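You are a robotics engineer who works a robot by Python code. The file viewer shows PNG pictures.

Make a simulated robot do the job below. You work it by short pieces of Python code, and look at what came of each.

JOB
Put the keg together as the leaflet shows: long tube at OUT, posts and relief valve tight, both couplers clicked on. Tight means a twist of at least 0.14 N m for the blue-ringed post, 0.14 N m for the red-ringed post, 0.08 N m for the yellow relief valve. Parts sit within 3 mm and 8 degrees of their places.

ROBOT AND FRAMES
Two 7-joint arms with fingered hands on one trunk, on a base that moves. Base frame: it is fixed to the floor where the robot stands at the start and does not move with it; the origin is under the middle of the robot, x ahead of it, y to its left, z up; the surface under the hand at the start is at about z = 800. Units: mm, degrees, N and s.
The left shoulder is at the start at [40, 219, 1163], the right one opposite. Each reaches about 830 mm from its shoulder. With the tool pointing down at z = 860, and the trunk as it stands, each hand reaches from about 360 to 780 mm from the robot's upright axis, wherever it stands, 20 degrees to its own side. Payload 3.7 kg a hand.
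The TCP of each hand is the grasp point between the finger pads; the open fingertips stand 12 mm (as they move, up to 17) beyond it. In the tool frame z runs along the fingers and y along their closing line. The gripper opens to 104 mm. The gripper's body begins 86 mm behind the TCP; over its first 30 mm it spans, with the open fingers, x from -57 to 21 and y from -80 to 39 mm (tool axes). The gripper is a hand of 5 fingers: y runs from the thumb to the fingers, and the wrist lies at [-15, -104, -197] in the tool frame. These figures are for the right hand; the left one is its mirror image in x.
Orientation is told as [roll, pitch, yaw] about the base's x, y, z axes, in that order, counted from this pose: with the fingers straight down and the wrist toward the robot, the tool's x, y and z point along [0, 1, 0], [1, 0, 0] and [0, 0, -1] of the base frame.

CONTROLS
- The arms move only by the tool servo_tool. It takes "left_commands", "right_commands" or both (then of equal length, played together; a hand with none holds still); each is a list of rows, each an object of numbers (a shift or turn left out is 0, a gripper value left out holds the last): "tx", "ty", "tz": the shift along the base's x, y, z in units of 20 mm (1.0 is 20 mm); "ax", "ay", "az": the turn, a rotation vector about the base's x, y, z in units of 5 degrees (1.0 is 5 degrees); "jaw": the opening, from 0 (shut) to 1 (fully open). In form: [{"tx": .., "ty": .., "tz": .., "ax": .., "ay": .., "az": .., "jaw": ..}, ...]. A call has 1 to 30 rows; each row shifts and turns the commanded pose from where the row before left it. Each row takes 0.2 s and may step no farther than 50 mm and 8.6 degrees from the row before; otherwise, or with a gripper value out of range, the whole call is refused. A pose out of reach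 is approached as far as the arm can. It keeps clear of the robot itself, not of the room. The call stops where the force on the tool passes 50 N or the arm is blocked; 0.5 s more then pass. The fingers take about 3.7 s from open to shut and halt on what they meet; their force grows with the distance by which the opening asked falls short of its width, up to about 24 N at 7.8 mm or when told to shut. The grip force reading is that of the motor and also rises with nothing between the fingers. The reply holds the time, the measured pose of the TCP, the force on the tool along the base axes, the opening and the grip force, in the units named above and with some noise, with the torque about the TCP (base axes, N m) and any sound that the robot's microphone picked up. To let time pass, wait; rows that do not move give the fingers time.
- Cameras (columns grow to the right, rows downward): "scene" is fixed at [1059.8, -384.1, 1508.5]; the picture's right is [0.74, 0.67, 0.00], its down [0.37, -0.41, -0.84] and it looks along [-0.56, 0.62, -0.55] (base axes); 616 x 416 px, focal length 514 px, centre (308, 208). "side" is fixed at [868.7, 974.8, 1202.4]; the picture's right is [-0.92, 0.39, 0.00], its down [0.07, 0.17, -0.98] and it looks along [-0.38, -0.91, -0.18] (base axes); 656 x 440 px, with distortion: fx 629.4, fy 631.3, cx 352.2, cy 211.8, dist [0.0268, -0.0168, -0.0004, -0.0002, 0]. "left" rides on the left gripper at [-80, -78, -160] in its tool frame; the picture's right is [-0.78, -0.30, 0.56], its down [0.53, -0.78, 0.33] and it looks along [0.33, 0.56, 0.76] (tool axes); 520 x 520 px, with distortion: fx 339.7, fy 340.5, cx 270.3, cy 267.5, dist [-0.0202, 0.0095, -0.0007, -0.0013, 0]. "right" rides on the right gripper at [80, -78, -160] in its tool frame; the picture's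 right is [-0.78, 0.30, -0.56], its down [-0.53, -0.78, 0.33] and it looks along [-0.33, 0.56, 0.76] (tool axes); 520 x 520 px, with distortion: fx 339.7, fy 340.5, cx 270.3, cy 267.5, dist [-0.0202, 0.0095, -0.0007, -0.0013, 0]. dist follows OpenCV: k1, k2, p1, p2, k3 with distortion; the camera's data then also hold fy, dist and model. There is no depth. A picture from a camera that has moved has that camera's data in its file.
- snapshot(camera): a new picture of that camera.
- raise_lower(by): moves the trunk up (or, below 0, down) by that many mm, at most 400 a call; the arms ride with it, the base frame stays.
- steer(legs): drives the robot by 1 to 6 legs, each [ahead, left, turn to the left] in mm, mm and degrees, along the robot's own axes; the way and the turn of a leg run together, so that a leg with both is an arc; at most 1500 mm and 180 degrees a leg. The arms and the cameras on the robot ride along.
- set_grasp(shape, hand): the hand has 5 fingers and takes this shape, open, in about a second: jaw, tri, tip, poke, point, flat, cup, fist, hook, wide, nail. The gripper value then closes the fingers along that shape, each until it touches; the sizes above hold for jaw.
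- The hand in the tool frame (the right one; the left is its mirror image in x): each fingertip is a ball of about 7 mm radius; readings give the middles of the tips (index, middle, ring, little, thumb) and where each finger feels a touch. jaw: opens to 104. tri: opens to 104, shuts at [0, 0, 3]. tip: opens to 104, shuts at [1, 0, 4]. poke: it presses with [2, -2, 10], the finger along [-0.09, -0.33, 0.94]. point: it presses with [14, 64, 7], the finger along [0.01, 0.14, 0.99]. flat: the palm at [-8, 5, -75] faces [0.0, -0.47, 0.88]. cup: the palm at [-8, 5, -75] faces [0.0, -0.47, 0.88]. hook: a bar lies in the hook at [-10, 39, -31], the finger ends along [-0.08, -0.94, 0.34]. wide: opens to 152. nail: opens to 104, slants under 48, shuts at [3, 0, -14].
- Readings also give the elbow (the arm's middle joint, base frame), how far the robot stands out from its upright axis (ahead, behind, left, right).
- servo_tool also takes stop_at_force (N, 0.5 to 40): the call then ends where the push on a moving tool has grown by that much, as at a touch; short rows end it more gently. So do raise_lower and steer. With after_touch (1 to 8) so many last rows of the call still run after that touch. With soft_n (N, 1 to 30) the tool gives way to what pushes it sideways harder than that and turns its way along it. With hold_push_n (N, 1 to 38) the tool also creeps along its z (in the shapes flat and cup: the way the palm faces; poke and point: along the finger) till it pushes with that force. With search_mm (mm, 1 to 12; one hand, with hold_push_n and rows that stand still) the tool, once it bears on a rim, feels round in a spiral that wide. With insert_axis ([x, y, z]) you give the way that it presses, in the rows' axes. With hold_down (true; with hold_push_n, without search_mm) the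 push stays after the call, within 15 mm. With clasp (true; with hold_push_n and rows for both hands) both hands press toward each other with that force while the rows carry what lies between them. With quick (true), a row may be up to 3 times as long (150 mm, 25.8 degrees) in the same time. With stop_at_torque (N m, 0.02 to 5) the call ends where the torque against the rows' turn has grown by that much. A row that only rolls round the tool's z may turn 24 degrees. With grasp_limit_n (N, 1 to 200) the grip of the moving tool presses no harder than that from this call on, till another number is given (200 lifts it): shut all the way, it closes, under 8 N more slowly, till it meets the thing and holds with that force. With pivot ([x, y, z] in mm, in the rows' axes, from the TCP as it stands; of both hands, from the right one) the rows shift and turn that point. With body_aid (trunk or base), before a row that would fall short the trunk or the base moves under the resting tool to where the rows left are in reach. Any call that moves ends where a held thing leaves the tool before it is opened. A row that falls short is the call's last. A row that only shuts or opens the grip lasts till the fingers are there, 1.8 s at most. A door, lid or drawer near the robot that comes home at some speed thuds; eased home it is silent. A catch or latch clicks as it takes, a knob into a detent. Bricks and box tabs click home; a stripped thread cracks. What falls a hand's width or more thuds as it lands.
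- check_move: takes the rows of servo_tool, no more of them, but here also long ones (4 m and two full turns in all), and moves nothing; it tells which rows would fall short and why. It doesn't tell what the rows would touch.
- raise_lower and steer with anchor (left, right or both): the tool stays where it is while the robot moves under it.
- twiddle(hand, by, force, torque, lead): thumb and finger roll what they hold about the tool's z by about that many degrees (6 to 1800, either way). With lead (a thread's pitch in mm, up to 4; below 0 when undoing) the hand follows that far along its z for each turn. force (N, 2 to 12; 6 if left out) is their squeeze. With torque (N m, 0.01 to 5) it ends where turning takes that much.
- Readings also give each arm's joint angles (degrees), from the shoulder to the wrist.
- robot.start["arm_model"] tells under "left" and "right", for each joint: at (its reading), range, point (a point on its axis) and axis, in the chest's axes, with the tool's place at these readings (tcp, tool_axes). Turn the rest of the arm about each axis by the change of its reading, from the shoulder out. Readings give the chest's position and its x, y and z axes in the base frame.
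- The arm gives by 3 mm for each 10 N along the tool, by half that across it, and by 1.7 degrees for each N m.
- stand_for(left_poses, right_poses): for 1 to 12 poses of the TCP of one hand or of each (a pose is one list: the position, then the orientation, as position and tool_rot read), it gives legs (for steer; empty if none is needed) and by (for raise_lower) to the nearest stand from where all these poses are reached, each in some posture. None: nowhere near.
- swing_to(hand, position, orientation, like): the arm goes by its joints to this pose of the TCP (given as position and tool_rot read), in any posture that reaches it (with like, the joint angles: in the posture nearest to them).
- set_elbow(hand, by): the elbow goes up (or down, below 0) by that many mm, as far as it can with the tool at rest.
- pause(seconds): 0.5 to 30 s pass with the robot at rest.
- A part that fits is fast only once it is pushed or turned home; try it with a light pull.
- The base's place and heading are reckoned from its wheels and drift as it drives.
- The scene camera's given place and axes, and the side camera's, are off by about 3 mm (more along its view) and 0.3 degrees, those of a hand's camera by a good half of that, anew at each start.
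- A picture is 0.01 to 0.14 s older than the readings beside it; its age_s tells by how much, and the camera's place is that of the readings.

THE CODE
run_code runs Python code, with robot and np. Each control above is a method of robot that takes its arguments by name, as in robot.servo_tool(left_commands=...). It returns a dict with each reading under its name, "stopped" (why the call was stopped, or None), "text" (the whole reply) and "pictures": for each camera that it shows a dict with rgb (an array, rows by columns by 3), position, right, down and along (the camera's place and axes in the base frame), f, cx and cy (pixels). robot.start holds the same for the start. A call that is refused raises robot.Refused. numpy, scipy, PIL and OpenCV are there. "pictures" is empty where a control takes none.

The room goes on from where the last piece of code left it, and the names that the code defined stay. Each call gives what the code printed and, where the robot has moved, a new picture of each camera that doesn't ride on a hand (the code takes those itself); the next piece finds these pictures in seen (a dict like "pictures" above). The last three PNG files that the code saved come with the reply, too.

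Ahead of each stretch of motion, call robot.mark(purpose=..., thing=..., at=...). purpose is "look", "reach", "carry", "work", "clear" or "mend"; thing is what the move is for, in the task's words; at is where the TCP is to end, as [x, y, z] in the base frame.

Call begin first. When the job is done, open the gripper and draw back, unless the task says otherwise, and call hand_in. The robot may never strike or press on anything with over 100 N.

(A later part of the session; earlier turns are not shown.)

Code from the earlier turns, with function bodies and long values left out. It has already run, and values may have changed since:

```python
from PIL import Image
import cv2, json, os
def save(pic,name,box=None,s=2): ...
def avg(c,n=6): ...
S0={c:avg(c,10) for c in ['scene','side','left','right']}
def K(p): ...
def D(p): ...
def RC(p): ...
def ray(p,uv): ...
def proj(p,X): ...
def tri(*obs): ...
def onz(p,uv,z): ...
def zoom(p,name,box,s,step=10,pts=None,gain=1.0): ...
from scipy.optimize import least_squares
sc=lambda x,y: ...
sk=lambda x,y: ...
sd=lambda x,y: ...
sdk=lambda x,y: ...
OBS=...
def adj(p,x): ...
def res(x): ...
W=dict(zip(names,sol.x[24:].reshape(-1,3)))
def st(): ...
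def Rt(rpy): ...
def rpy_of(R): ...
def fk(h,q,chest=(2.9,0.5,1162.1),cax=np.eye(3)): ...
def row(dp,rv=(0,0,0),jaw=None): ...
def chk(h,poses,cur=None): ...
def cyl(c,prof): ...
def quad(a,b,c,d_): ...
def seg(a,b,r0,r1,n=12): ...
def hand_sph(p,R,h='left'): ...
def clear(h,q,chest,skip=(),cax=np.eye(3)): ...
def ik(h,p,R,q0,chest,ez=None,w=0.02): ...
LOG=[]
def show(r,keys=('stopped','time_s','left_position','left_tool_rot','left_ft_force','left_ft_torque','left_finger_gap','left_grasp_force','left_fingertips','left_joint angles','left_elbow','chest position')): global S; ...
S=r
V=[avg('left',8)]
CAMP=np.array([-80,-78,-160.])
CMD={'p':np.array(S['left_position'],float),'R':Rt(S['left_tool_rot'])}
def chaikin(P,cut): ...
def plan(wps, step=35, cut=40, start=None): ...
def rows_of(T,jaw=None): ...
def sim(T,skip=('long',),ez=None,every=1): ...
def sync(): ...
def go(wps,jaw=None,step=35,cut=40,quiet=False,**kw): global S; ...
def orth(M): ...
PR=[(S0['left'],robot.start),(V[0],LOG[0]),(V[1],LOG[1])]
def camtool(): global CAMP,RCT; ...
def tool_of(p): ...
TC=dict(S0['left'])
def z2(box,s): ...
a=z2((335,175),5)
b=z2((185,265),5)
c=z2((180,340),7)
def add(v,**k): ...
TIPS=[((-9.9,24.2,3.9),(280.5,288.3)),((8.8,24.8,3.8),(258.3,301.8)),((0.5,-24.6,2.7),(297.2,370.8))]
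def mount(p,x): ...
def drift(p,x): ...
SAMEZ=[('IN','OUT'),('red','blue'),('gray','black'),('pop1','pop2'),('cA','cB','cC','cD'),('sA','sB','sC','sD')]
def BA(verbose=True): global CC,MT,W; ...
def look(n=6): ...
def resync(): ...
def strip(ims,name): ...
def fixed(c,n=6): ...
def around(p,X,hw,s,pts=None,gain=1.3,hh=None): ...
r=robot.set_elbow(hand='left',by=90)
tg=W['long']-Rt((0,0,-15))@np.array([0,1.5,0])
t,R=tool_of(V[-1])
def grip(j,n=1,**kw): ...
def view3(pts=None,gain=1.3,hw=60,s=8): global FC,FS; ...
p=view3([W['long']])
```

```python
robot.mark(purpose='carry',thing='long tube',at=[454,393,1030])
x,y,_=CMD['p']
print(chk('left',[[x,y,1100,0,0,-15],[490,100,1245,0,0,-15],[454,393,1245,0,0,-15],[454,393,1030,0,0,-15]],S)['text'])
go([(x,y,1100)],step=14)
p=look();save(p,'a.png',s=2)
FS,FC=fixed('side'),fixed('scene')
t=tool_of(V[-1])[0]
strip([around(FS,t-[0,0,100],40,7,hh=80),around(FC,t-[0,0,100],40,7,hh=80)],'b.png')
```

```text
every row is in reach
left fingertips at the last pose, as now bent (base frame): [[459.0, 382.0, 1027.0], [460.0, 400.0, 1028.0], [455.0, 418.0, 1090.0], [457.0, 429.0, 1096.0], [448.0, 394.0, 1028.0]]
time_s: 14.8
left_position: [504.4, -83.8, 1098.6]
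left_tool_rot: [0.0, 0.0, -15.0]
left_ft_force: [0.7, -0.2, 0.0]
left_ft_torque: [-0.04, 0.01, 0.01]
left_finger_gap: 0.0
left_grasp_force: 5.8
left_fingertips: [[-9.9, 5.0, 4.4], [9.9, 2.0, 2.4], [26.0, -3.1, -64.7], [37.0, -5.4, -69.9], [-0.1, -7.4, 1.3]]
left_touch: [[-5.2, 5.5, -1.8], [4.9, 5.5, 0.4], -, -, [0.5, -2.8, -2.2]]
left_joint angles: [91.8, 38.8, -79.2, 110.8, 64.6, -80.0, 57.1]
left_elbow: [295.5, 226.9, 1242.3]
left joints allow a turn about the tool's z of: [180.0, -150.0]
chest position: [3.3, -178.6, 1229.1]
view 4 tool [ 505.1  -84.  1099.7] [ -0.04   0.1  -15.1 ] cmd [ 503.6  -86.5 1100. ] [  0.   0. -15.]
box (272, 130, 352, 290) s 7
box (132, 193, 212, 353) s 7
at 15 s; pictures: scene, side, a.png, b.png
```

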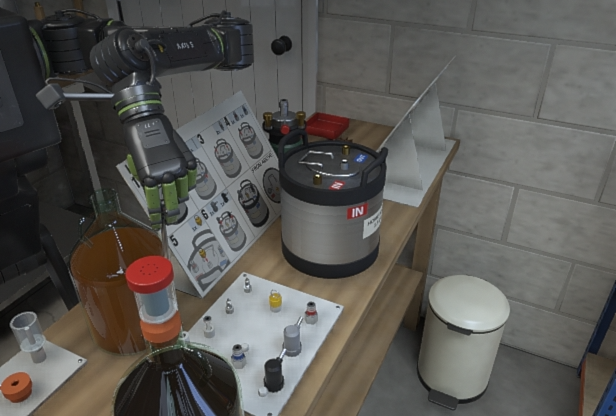

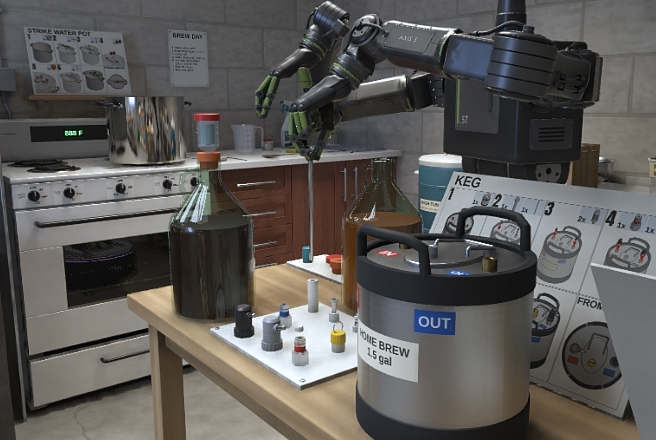

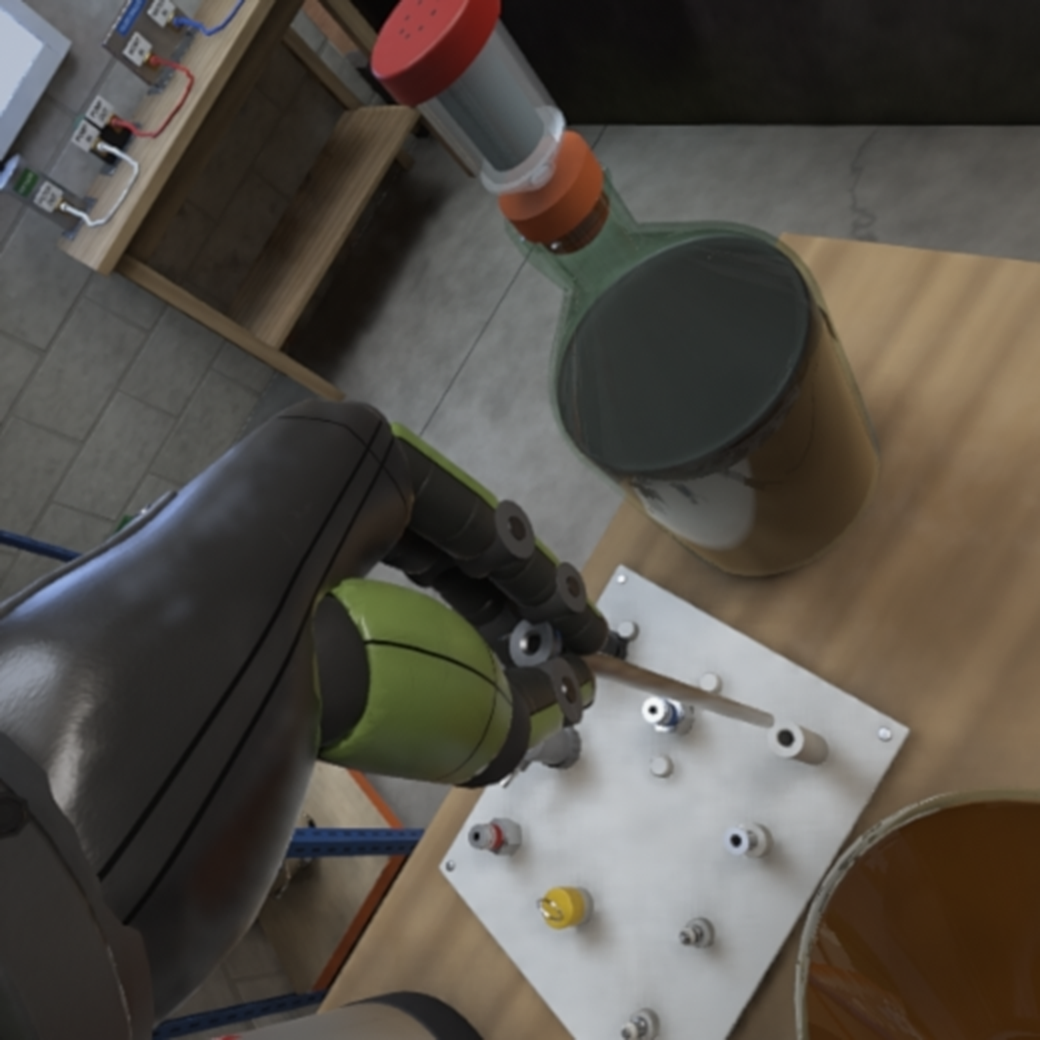

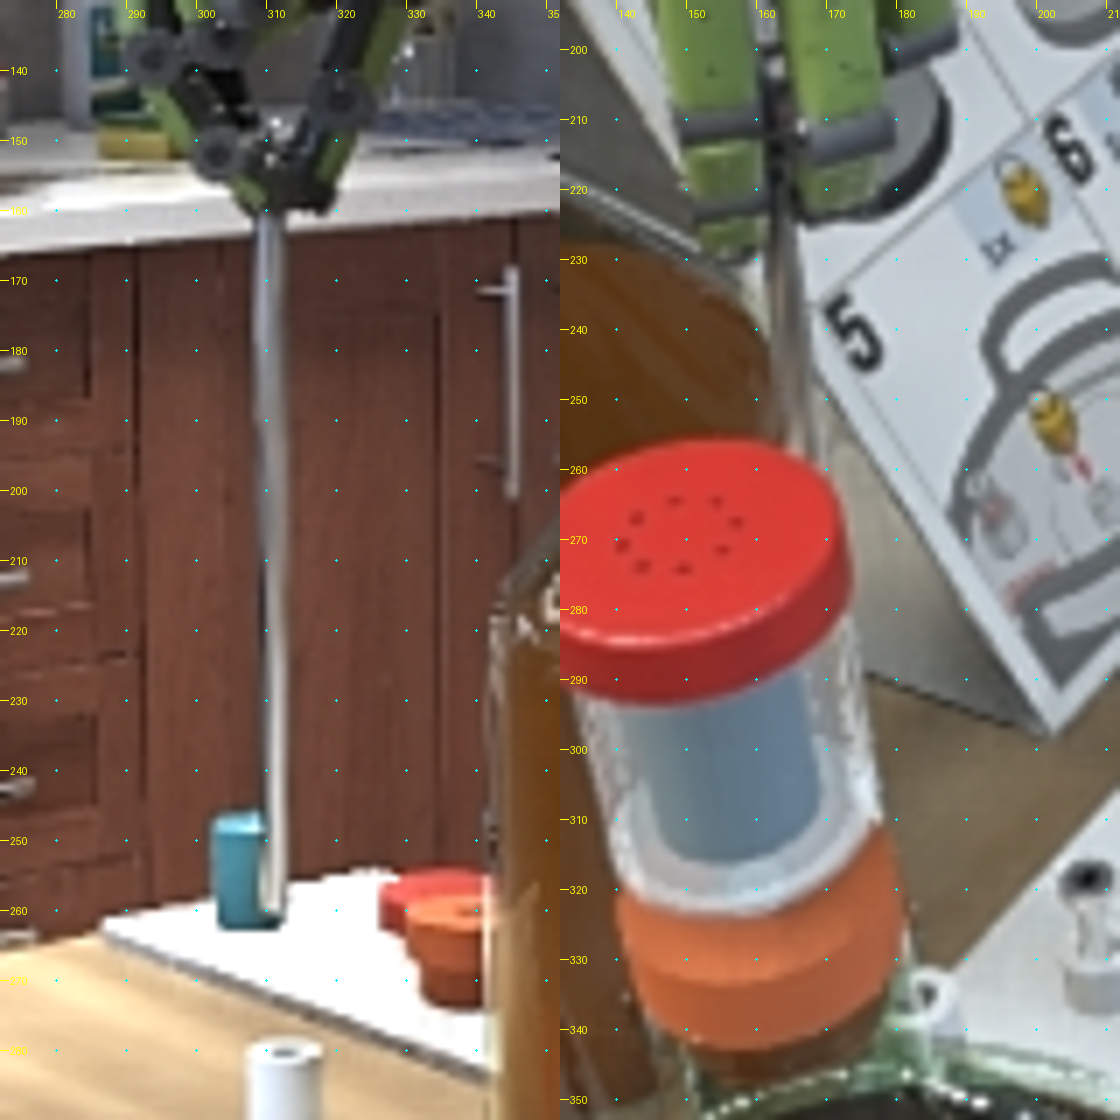

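```python
add(4,longholder=(393.5,368.8))
go([(503,-60,1190),(492,120,1250),(453,393,1250),(453,393,1236)],step=30,cut=80)
p=look();t=tool_of(V[-1])[0]
around(p,W['OUT'],60,8,pts=[W['OUT'],W['REL'],W['IN']]).save('a.png');save(p,'c.png',s=2)
FS,FC=fixed('side'),fixed('scene')
strip([around(FS,W['OUT']+[0,0,20],25,12,hh=40,pts=[W['OUT']],gain=1.6),around(FC,W['OUT']+[0,0,20],25,12,hh=40,pts=[W['OUT']],gain=1.8)],'b.png')
```

```text
time_s: 17.5
left_position: [485.3, 159.9, 1243.6]
left_tool_rot: [-0.2, 0.0, -15.2]
left_ft_force: [0.0, -0.7, -0.5]
left_ft_torque: [0.0, 0.03, -0.01]
left_finger_gap: 0.0
left_grasp_force: 8.7
left_fingertips: [[-8.6, 3.3, 3.6], [8.8, 1.0, 2.9], [26.0, -3.1, -64.7], [37.0, -5.4, -69.9], [-0.4, -2.9, 2.0]]
left_touch: [[-2.9, 9.1, -14.9], -, -, -, -]
left_joint angles: [103.6, 65.1, -66.0, 96.1, 89.2, -89.9, 16.8]
left_elbow: [181.0, 324.2, 1271.0]
left joints allow a turn about the tool's z of: [80.0, -140.0]
chest position: [2.9, -176.8, 1228.4]
stopped in row 12 (left hand): the held thing left the tool; the commanded pose is now the measured one
STOPPED stopped in row 12 (left hand): the held thing left the tool; the commanded pose is now the measured one
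view 5 tool [ 487.1  158.3 1245.5] [ -0.14   0.09 -15.08] cmd [ 485.3  159.9 1243.6] [ -0.2   0.  -15.2]
box (198, 468, 318, 588) s 8
box (465, 201, 515, 281) s 12
box (321, 97, 371, 177) s 12
at 19 s; pictures: scene, side, a.png, c.png, b.png
```

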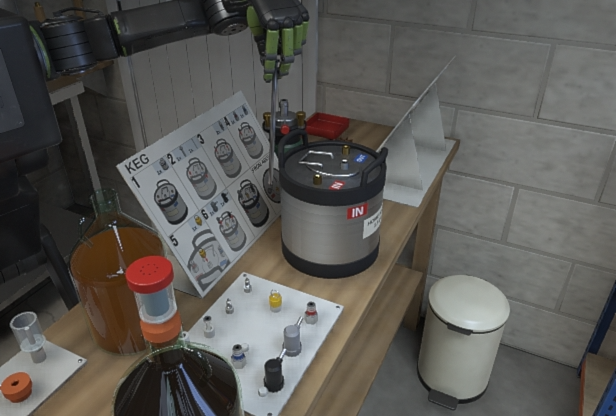

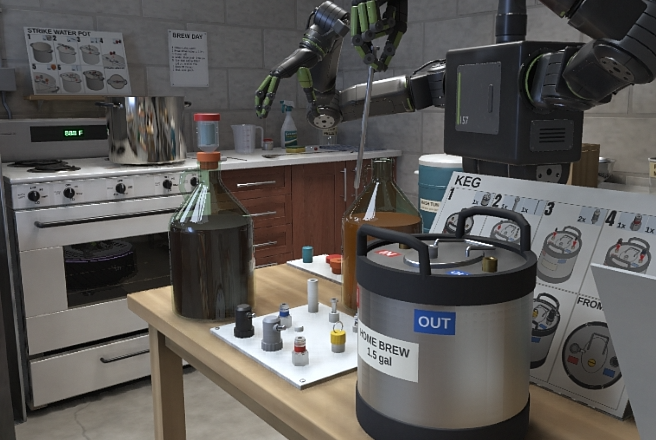

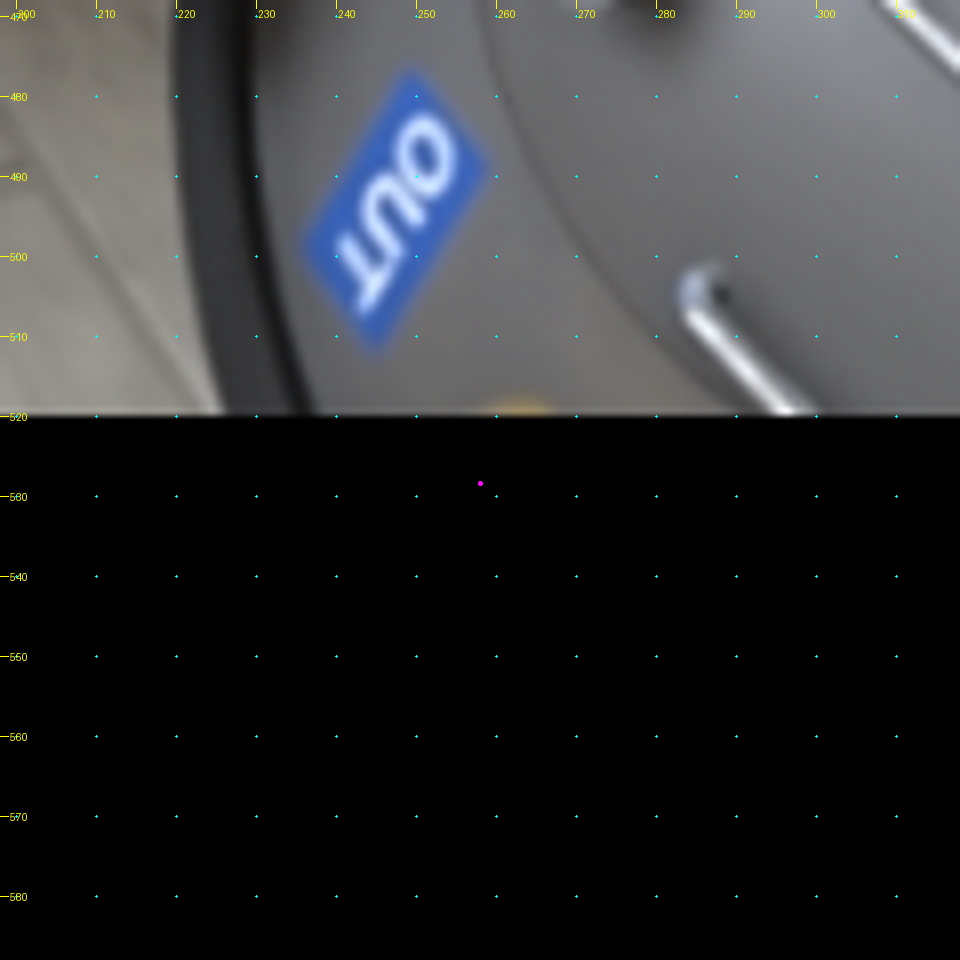

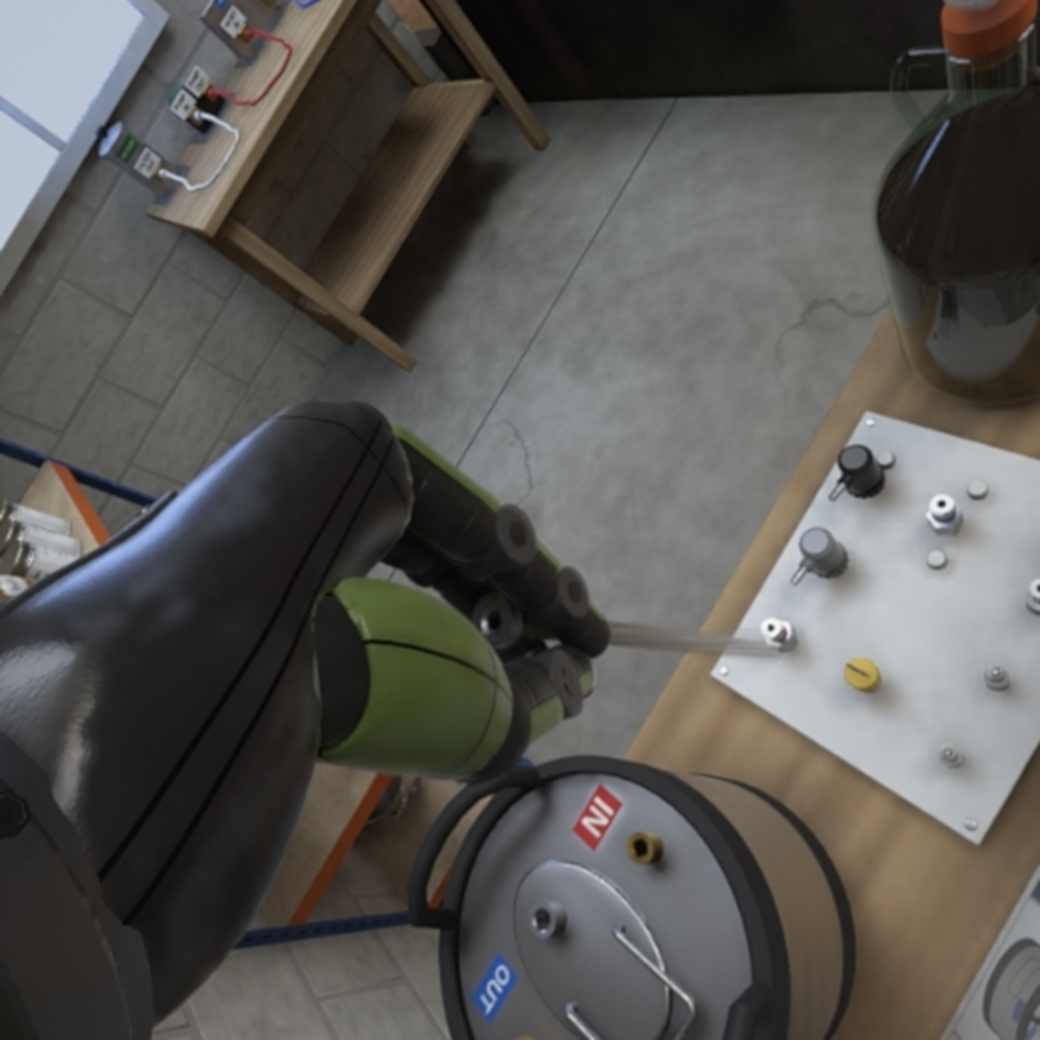

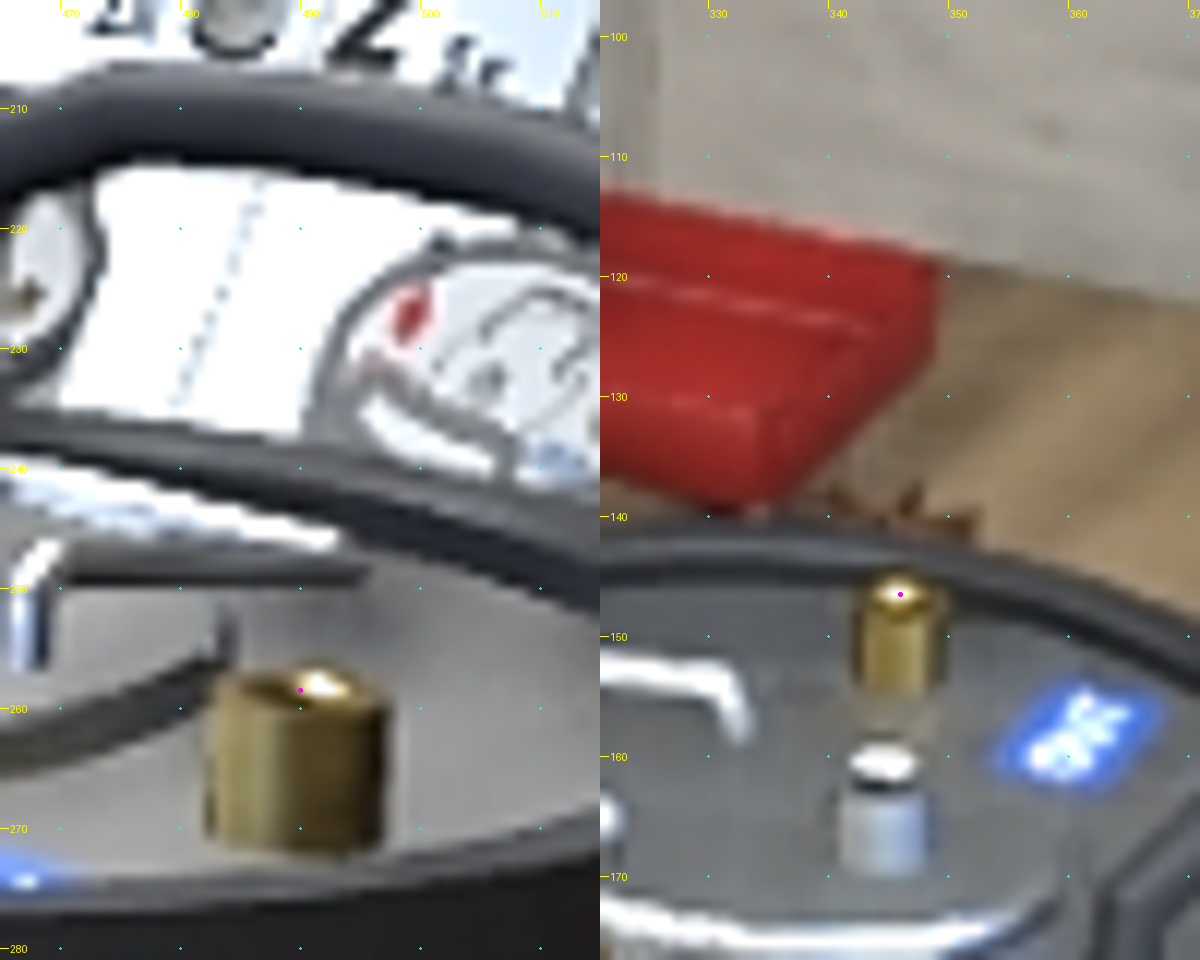

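```python
zoom(p,'a.png',(225,270,405,370),7,gain=1.6)
strip([zoom(FS,None,(335,40,405,200),7,gain=1.6),zoom(FC,None,(245,40,315,200),7,gain=1.8)],'b.png')
zoom(p,'c.png',(230,380,350,490),9,pts=[W['IN'],W['REL'],W['l1'],W['l2'],W['l3']],gain=1.5)
```

```text
at 19 s; pictures: a.png, b.png, c.png
```

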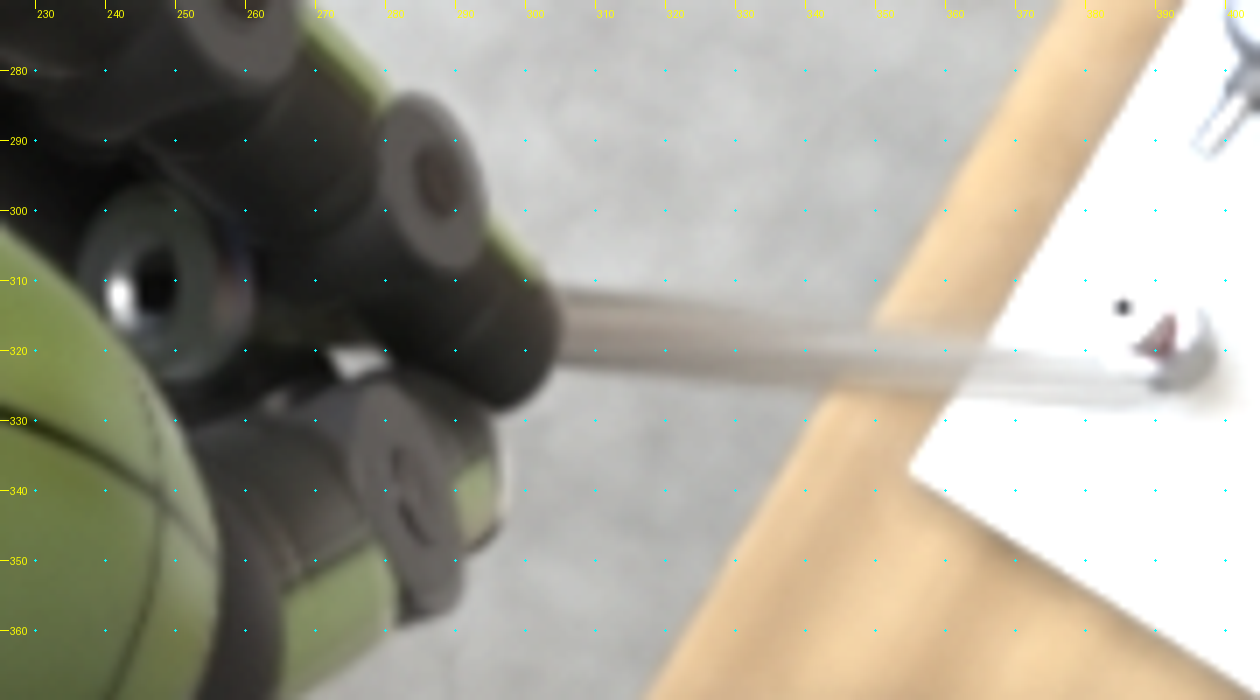

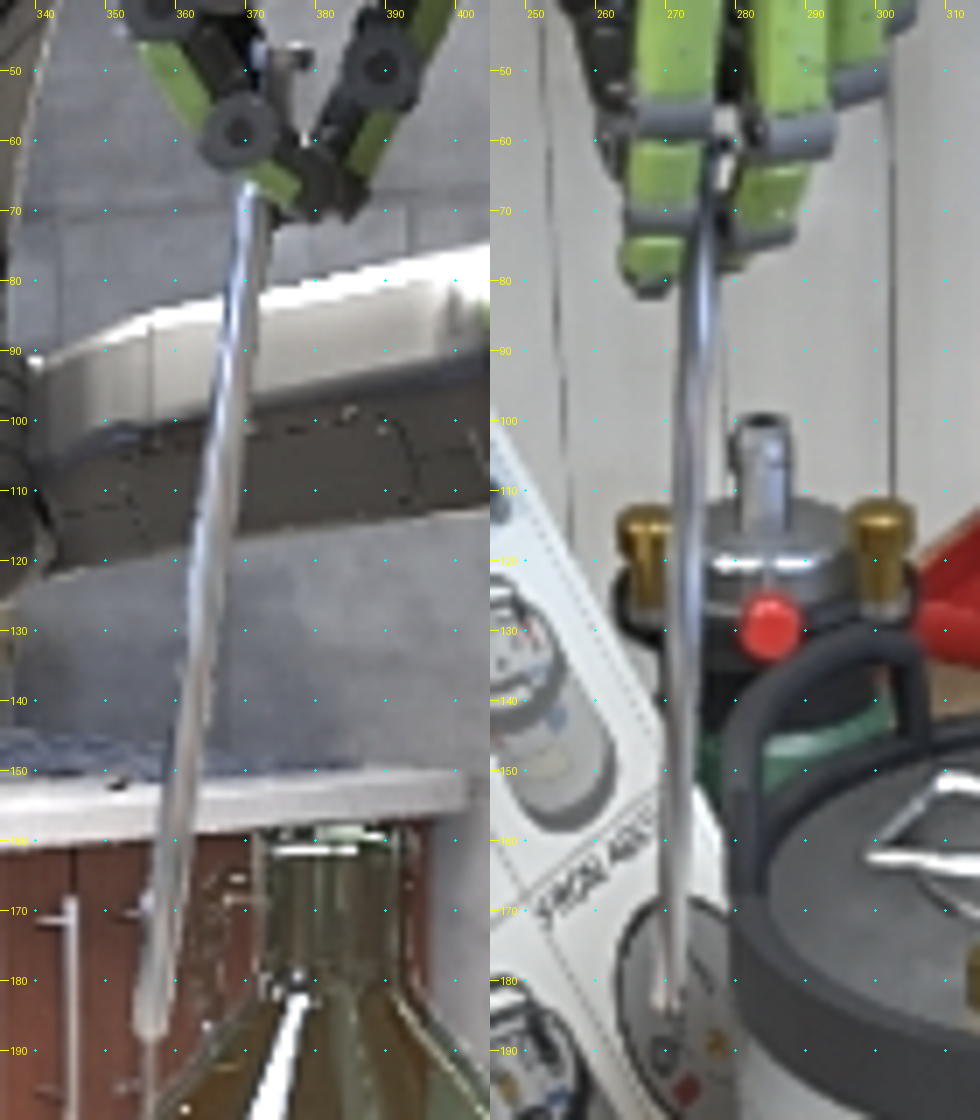

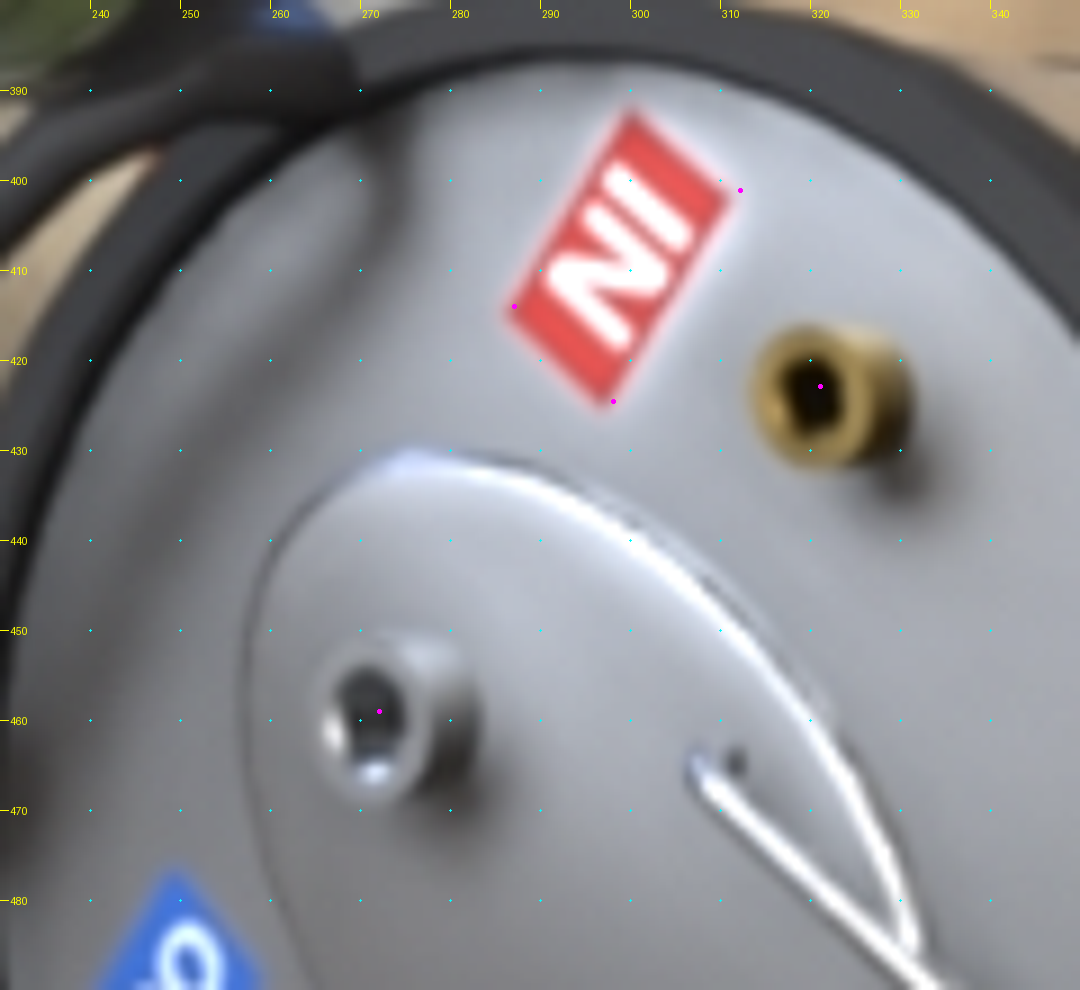

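```python
add(5,IN=(320,423.7),REL=(270.9,460.2),l1=(297,425.7),l2=(285.7,414.7),l3=(312,402),red=(385.3,313.8))
bot=tri((FS,(356.4,187.5)),(FC,(270,184)),(p,(390,325)));top=tri((p,(245.4,310.6)),(FS,(375,46.5)))
print(bot,top,tri((FS,(356.4,187.5)),(FC,(270,184))))
t,R=tool_of(V[-1]);bt=R.T@(bot[0]-t);tt=R.T@(top[0]-t);print(bt,tt,np.linalg.norm(bt-tt))
def upright(ax_t,yaw):
    R=Rt((0,0,yaw));a=R@ax_t/np.linalg.norm(ax_t);v=np.cross(a,[0,0,-1.]);return cv2.Rodrigues(v/np.linalg.norm(v)*np.arcsin(np.linalg.norm(v)))[0]@R
Rn=upright(bt-tt,-15);print(rpy_of(Rn))
tg=W['OUT']+[0,0,15]-Rn@bt;print(tg)
print(chk('left',[[*(tg+[0,0,10]),*rpy_of(Rn)],[*(tg-[0,0,170]),*rpy_of(Rn)]],S)['text'])
```

```text
(array([ 506.8,  122.4, 1068.2]), [0.8, 1.0, 0.7]) (array([ 494.9,  159.5, 1269.2]), [0.1, 0.1]) (array([ 507.2,  122.7, 1068.4]), [0.8, 0.8])
[-29.07363957  28.65713716 177.33935612] [  3.15093776   7.19804125 -23.7081602 ] 204.74134902359123
[  9.10610794   6.01626361 -14.52046612]
[ 446.26275911  395.58399543 1217.09393427]
every row is in reach
left fingertips at the last pose, as now bent (base frame): [[448.0, 383.0, 1042.0], [451.0, 402.0, 1047.0], [451.0, 407.0, 1113.0], [454.0, 418.0, 1120.0], [442.0, 393.0, 1046.0]]
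at 19 s; pictures: scene, side
```

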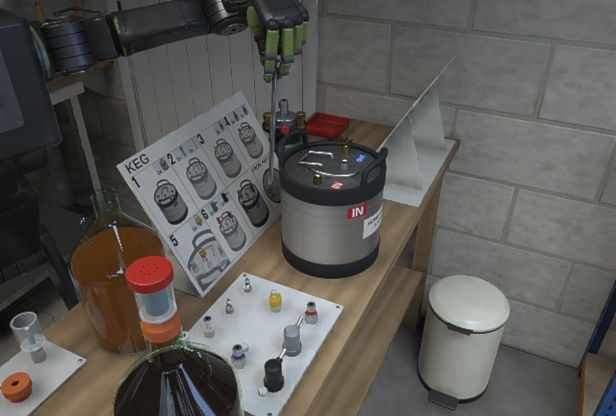

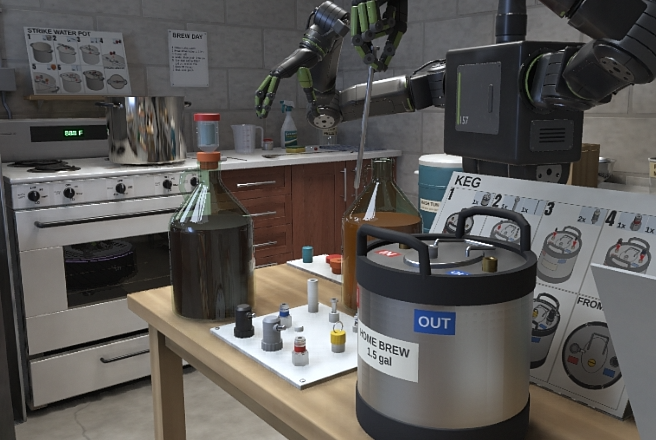

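```python
resync();e=rpy_of(Rn)
go([(tg[0]+3,tg[1]-15,1245,*e),(tg[0],tg[1],1222,*e)],step=20,cut=30)
def viewat(X,gs=(1.5,1.6,1.8),pts=None,hw=50,s=9):
    global FS,FC,p
    p=look();pts=[X] if pts is None else pts
    around(p,X,hw,s,pts=pts,gain=gs[0]).save('a.png')
    FS,FC=fixed('side'),fixed('scene')
    strip([around(FS,X+[0,0,20],25,12,hh=40,pts=pts,gain=gs[1]),around(FC,X+[0,0,20],25,12,hh=40,pts=pts,gain=gs[2])],'b.png')
t,R=tool_of(robot.snapshot(camera='left')['pictures']['left'])
viewat(W['OUT'],pts=[W['OUT'],t+R@bt,W['REL']]);zoom(p,'c.png',(220,220,520,440),4,step=20,pts=[W['OUT'],W['IN'],W['REL'],t+R@tt])
```

```text
time_s: 23.0
left_position: [444.7, 392.9, 1221.8]
left_tool_rot: [8.9, 6.0, -14.6]
left_ft_force: [0.4, -0.2, 0.3]
left_ft_torque: [0.01, -0.01, 0.03]
left_finger_gap: 0.0
left_grasp_force: 2.6
left_fingertips: [[-9.8, 4.5, 4.3], [10.1, 2.8, 4.6], [24.4, -5.3, -61.4], [36.8, -7.4, -66.8], [-1.1, -4.0, 2.5]]
left_joint angles: [104.1, 76.6, -66.2, 71.5, 84.8, -94.7, -24.2]
left_elbow: [124.7, 346.7, 1261.1]
left joints allow a turn about the tool's z of: [50.0, -90.0]
chest position: [2.7, -176.1, 1227.3]
view 6 tool [ 444.9  392.8 1221.3] [  8.84   6.03 -14.78] cmd [ 446.3  395.6 1222. ] [  9.11   6.02 -14.52]
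box (342, 276, 442, 376) s 9
box (465, 201, 515, 281) s 12
box (321, 97, 371, 177) s 12
at 23 s; pictures: scene, side, a.png, b.png, c.png
```

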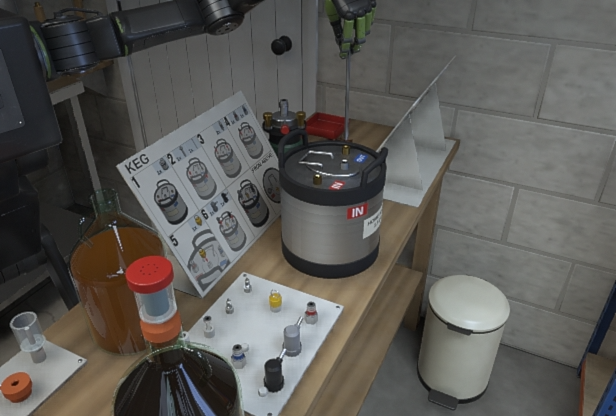

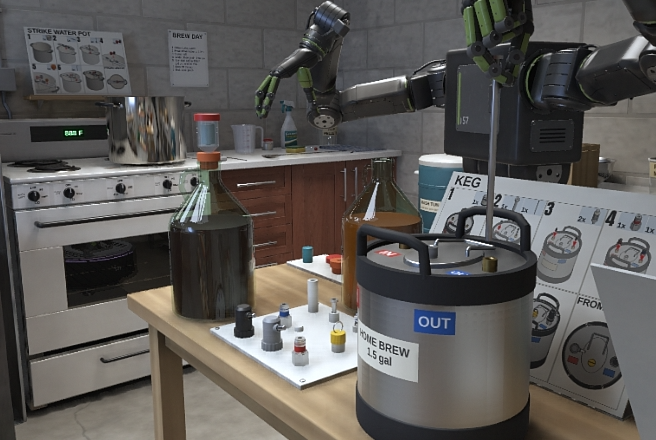

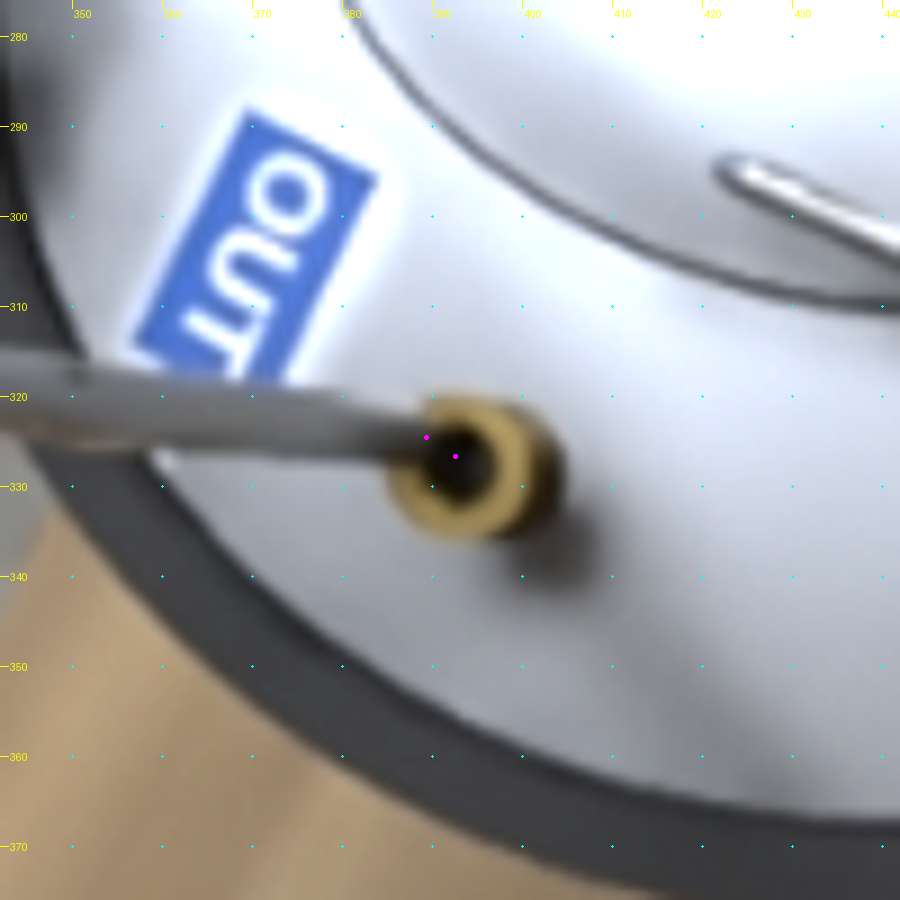

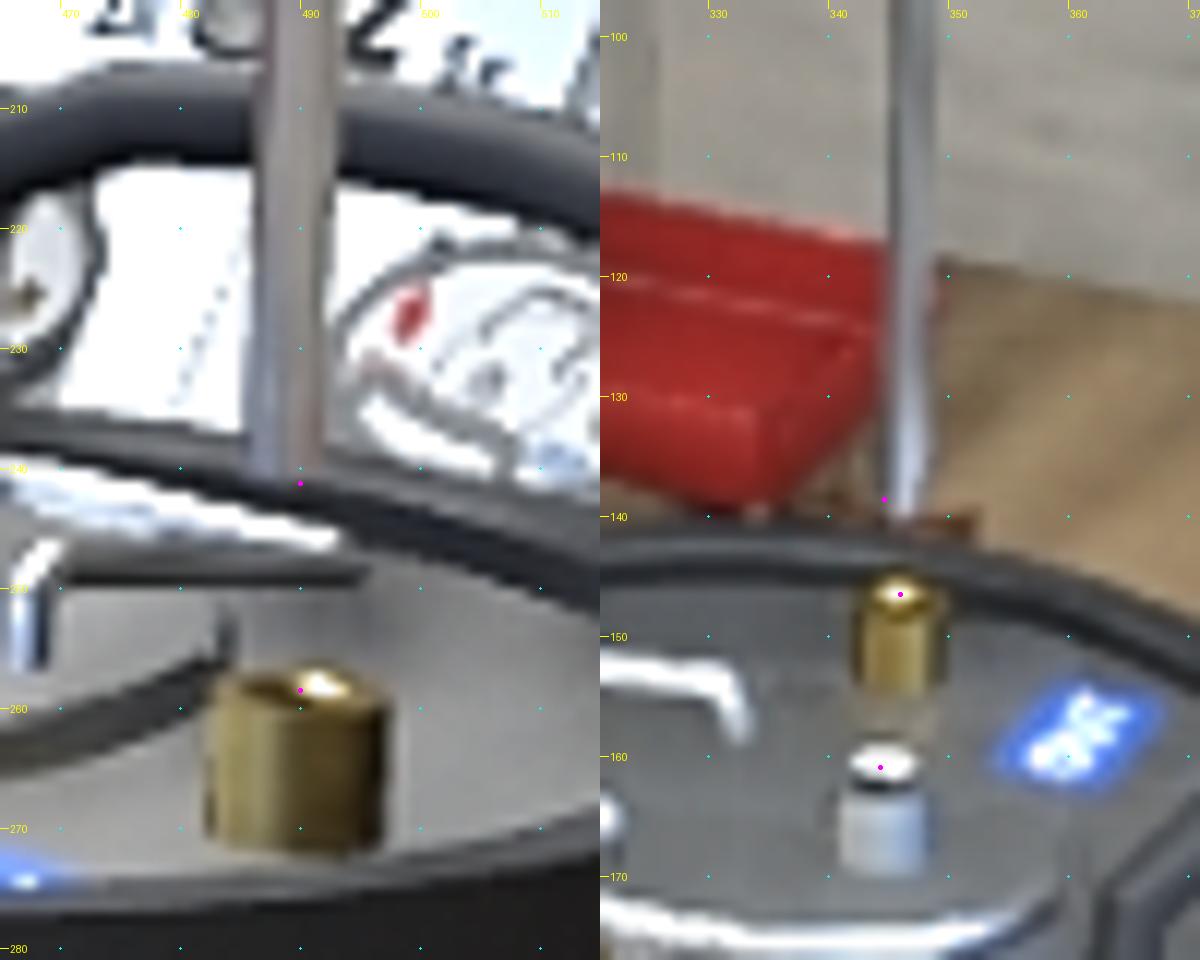

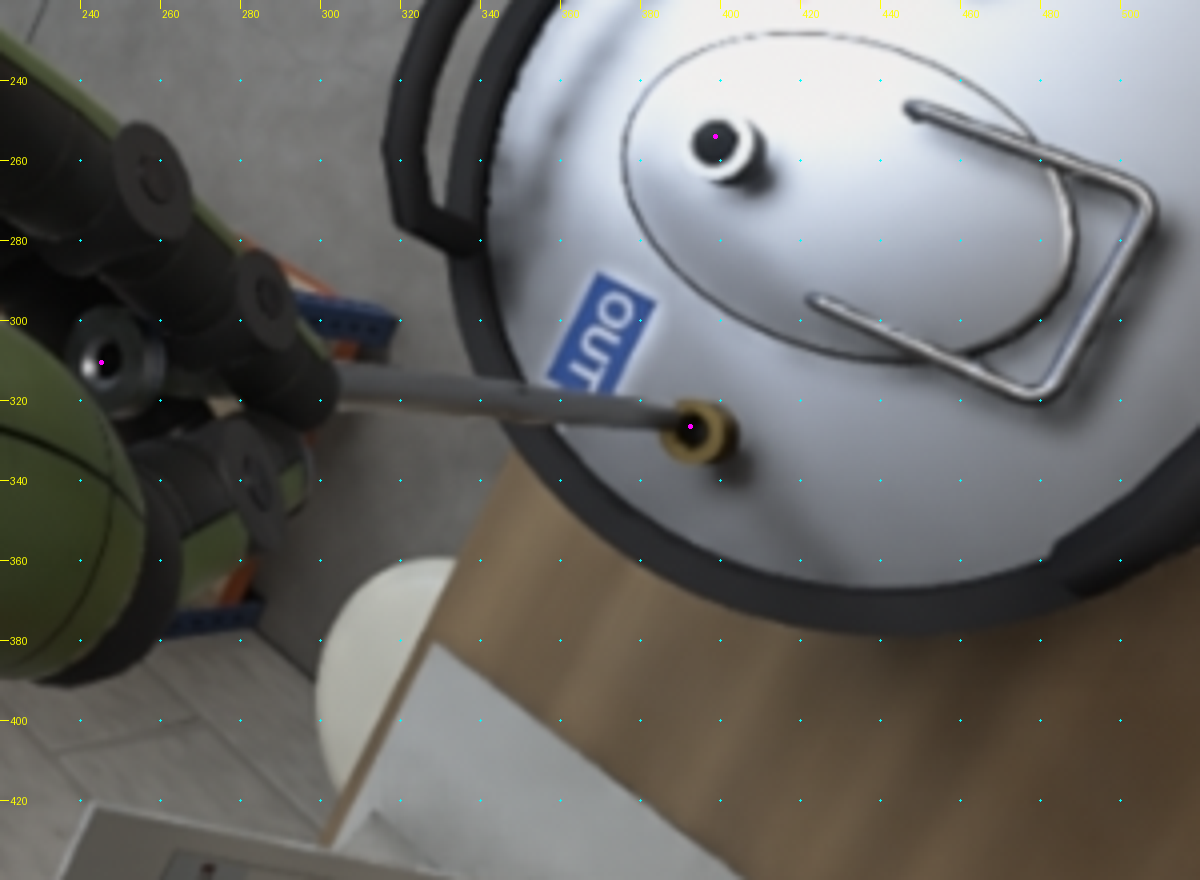

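```python
add(6,OUT=(393,327.9),REL=(398.9,255.6))
b1=tri((FS,(488.5,240.8)),(FC,(346.3,139.5)));o1=tri((FS,(489.9,258.4)),(FC,(346.0,146.6)));print(b1,o1)
def hoff(us,uc,z):
    # xy from horizontal pixel coordinates only, at known z
    f=lambda x:[proj(CC['side'],[x[0],x[1],z])[0]-us,proj(CC['scene'],[x[0],x[1],z])[0]-uc]
    return least_squares(f,[480,320.]).x
d_=hoff(489.9,346.0,1020.4)-hoff(488.5,346.3,1040);print(d_)
def rel(d,**k): return go([(*(CMD['p']+d),*rpy_of(CMD['R']))],**k)
rel([d_[0],d_[1],-16],step=8)
viewat(W['OUT'])
```

```text
(array([ 457.2,  389.7, 1039.6]), [1.2, 1.2]) (array([ 455.6,  392.3, 1020.5]), [0.1, 0.1])
[-1.45604996  1.93561541]
time_s: 24.1
left_position: [443.2, 395.3, 1203.3]
left_tool_rot: [8.9, 6.0, -14.6]
left_ft_force: [0.0, -0.2, -0.6]
left_ft_torque: [0.0, 0.0, 0.02]
left_finger_gap: 0.0
left_grasp_force: 3.0
left_fingertips: [[-9.8, 4.5, 4.3], [10.1, 2.8, 4.6], [24.4, -5.3, -61.4], [36.8, -7.4, -66.8], [-1.1, -4.0, 2.5]]
left_joint angles: [101.6, 78.4, -66.5, 73.5, 85.9, -92.1, -23.9]
left_elbow: [116.4, 348.6, 1252.6]
left joints allow a turn about the tool's z of: [50.0, -90.0]
chest position: [2.6, -176.0, 1227.3]
view 7 tool [ 444.9  395.3 1204.8] [  8.82   6.13 -14.72] cmd [ 444.8  397.5 1206. ] [  9.11   6.02 -14.52]
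box (338, 274, 438, 374) s 9
box (465, 201, 515, 281) s 12
box (321, 97, 371, 177) s 12
at 24 s; pictures: scene, side, a.png, b.png
```

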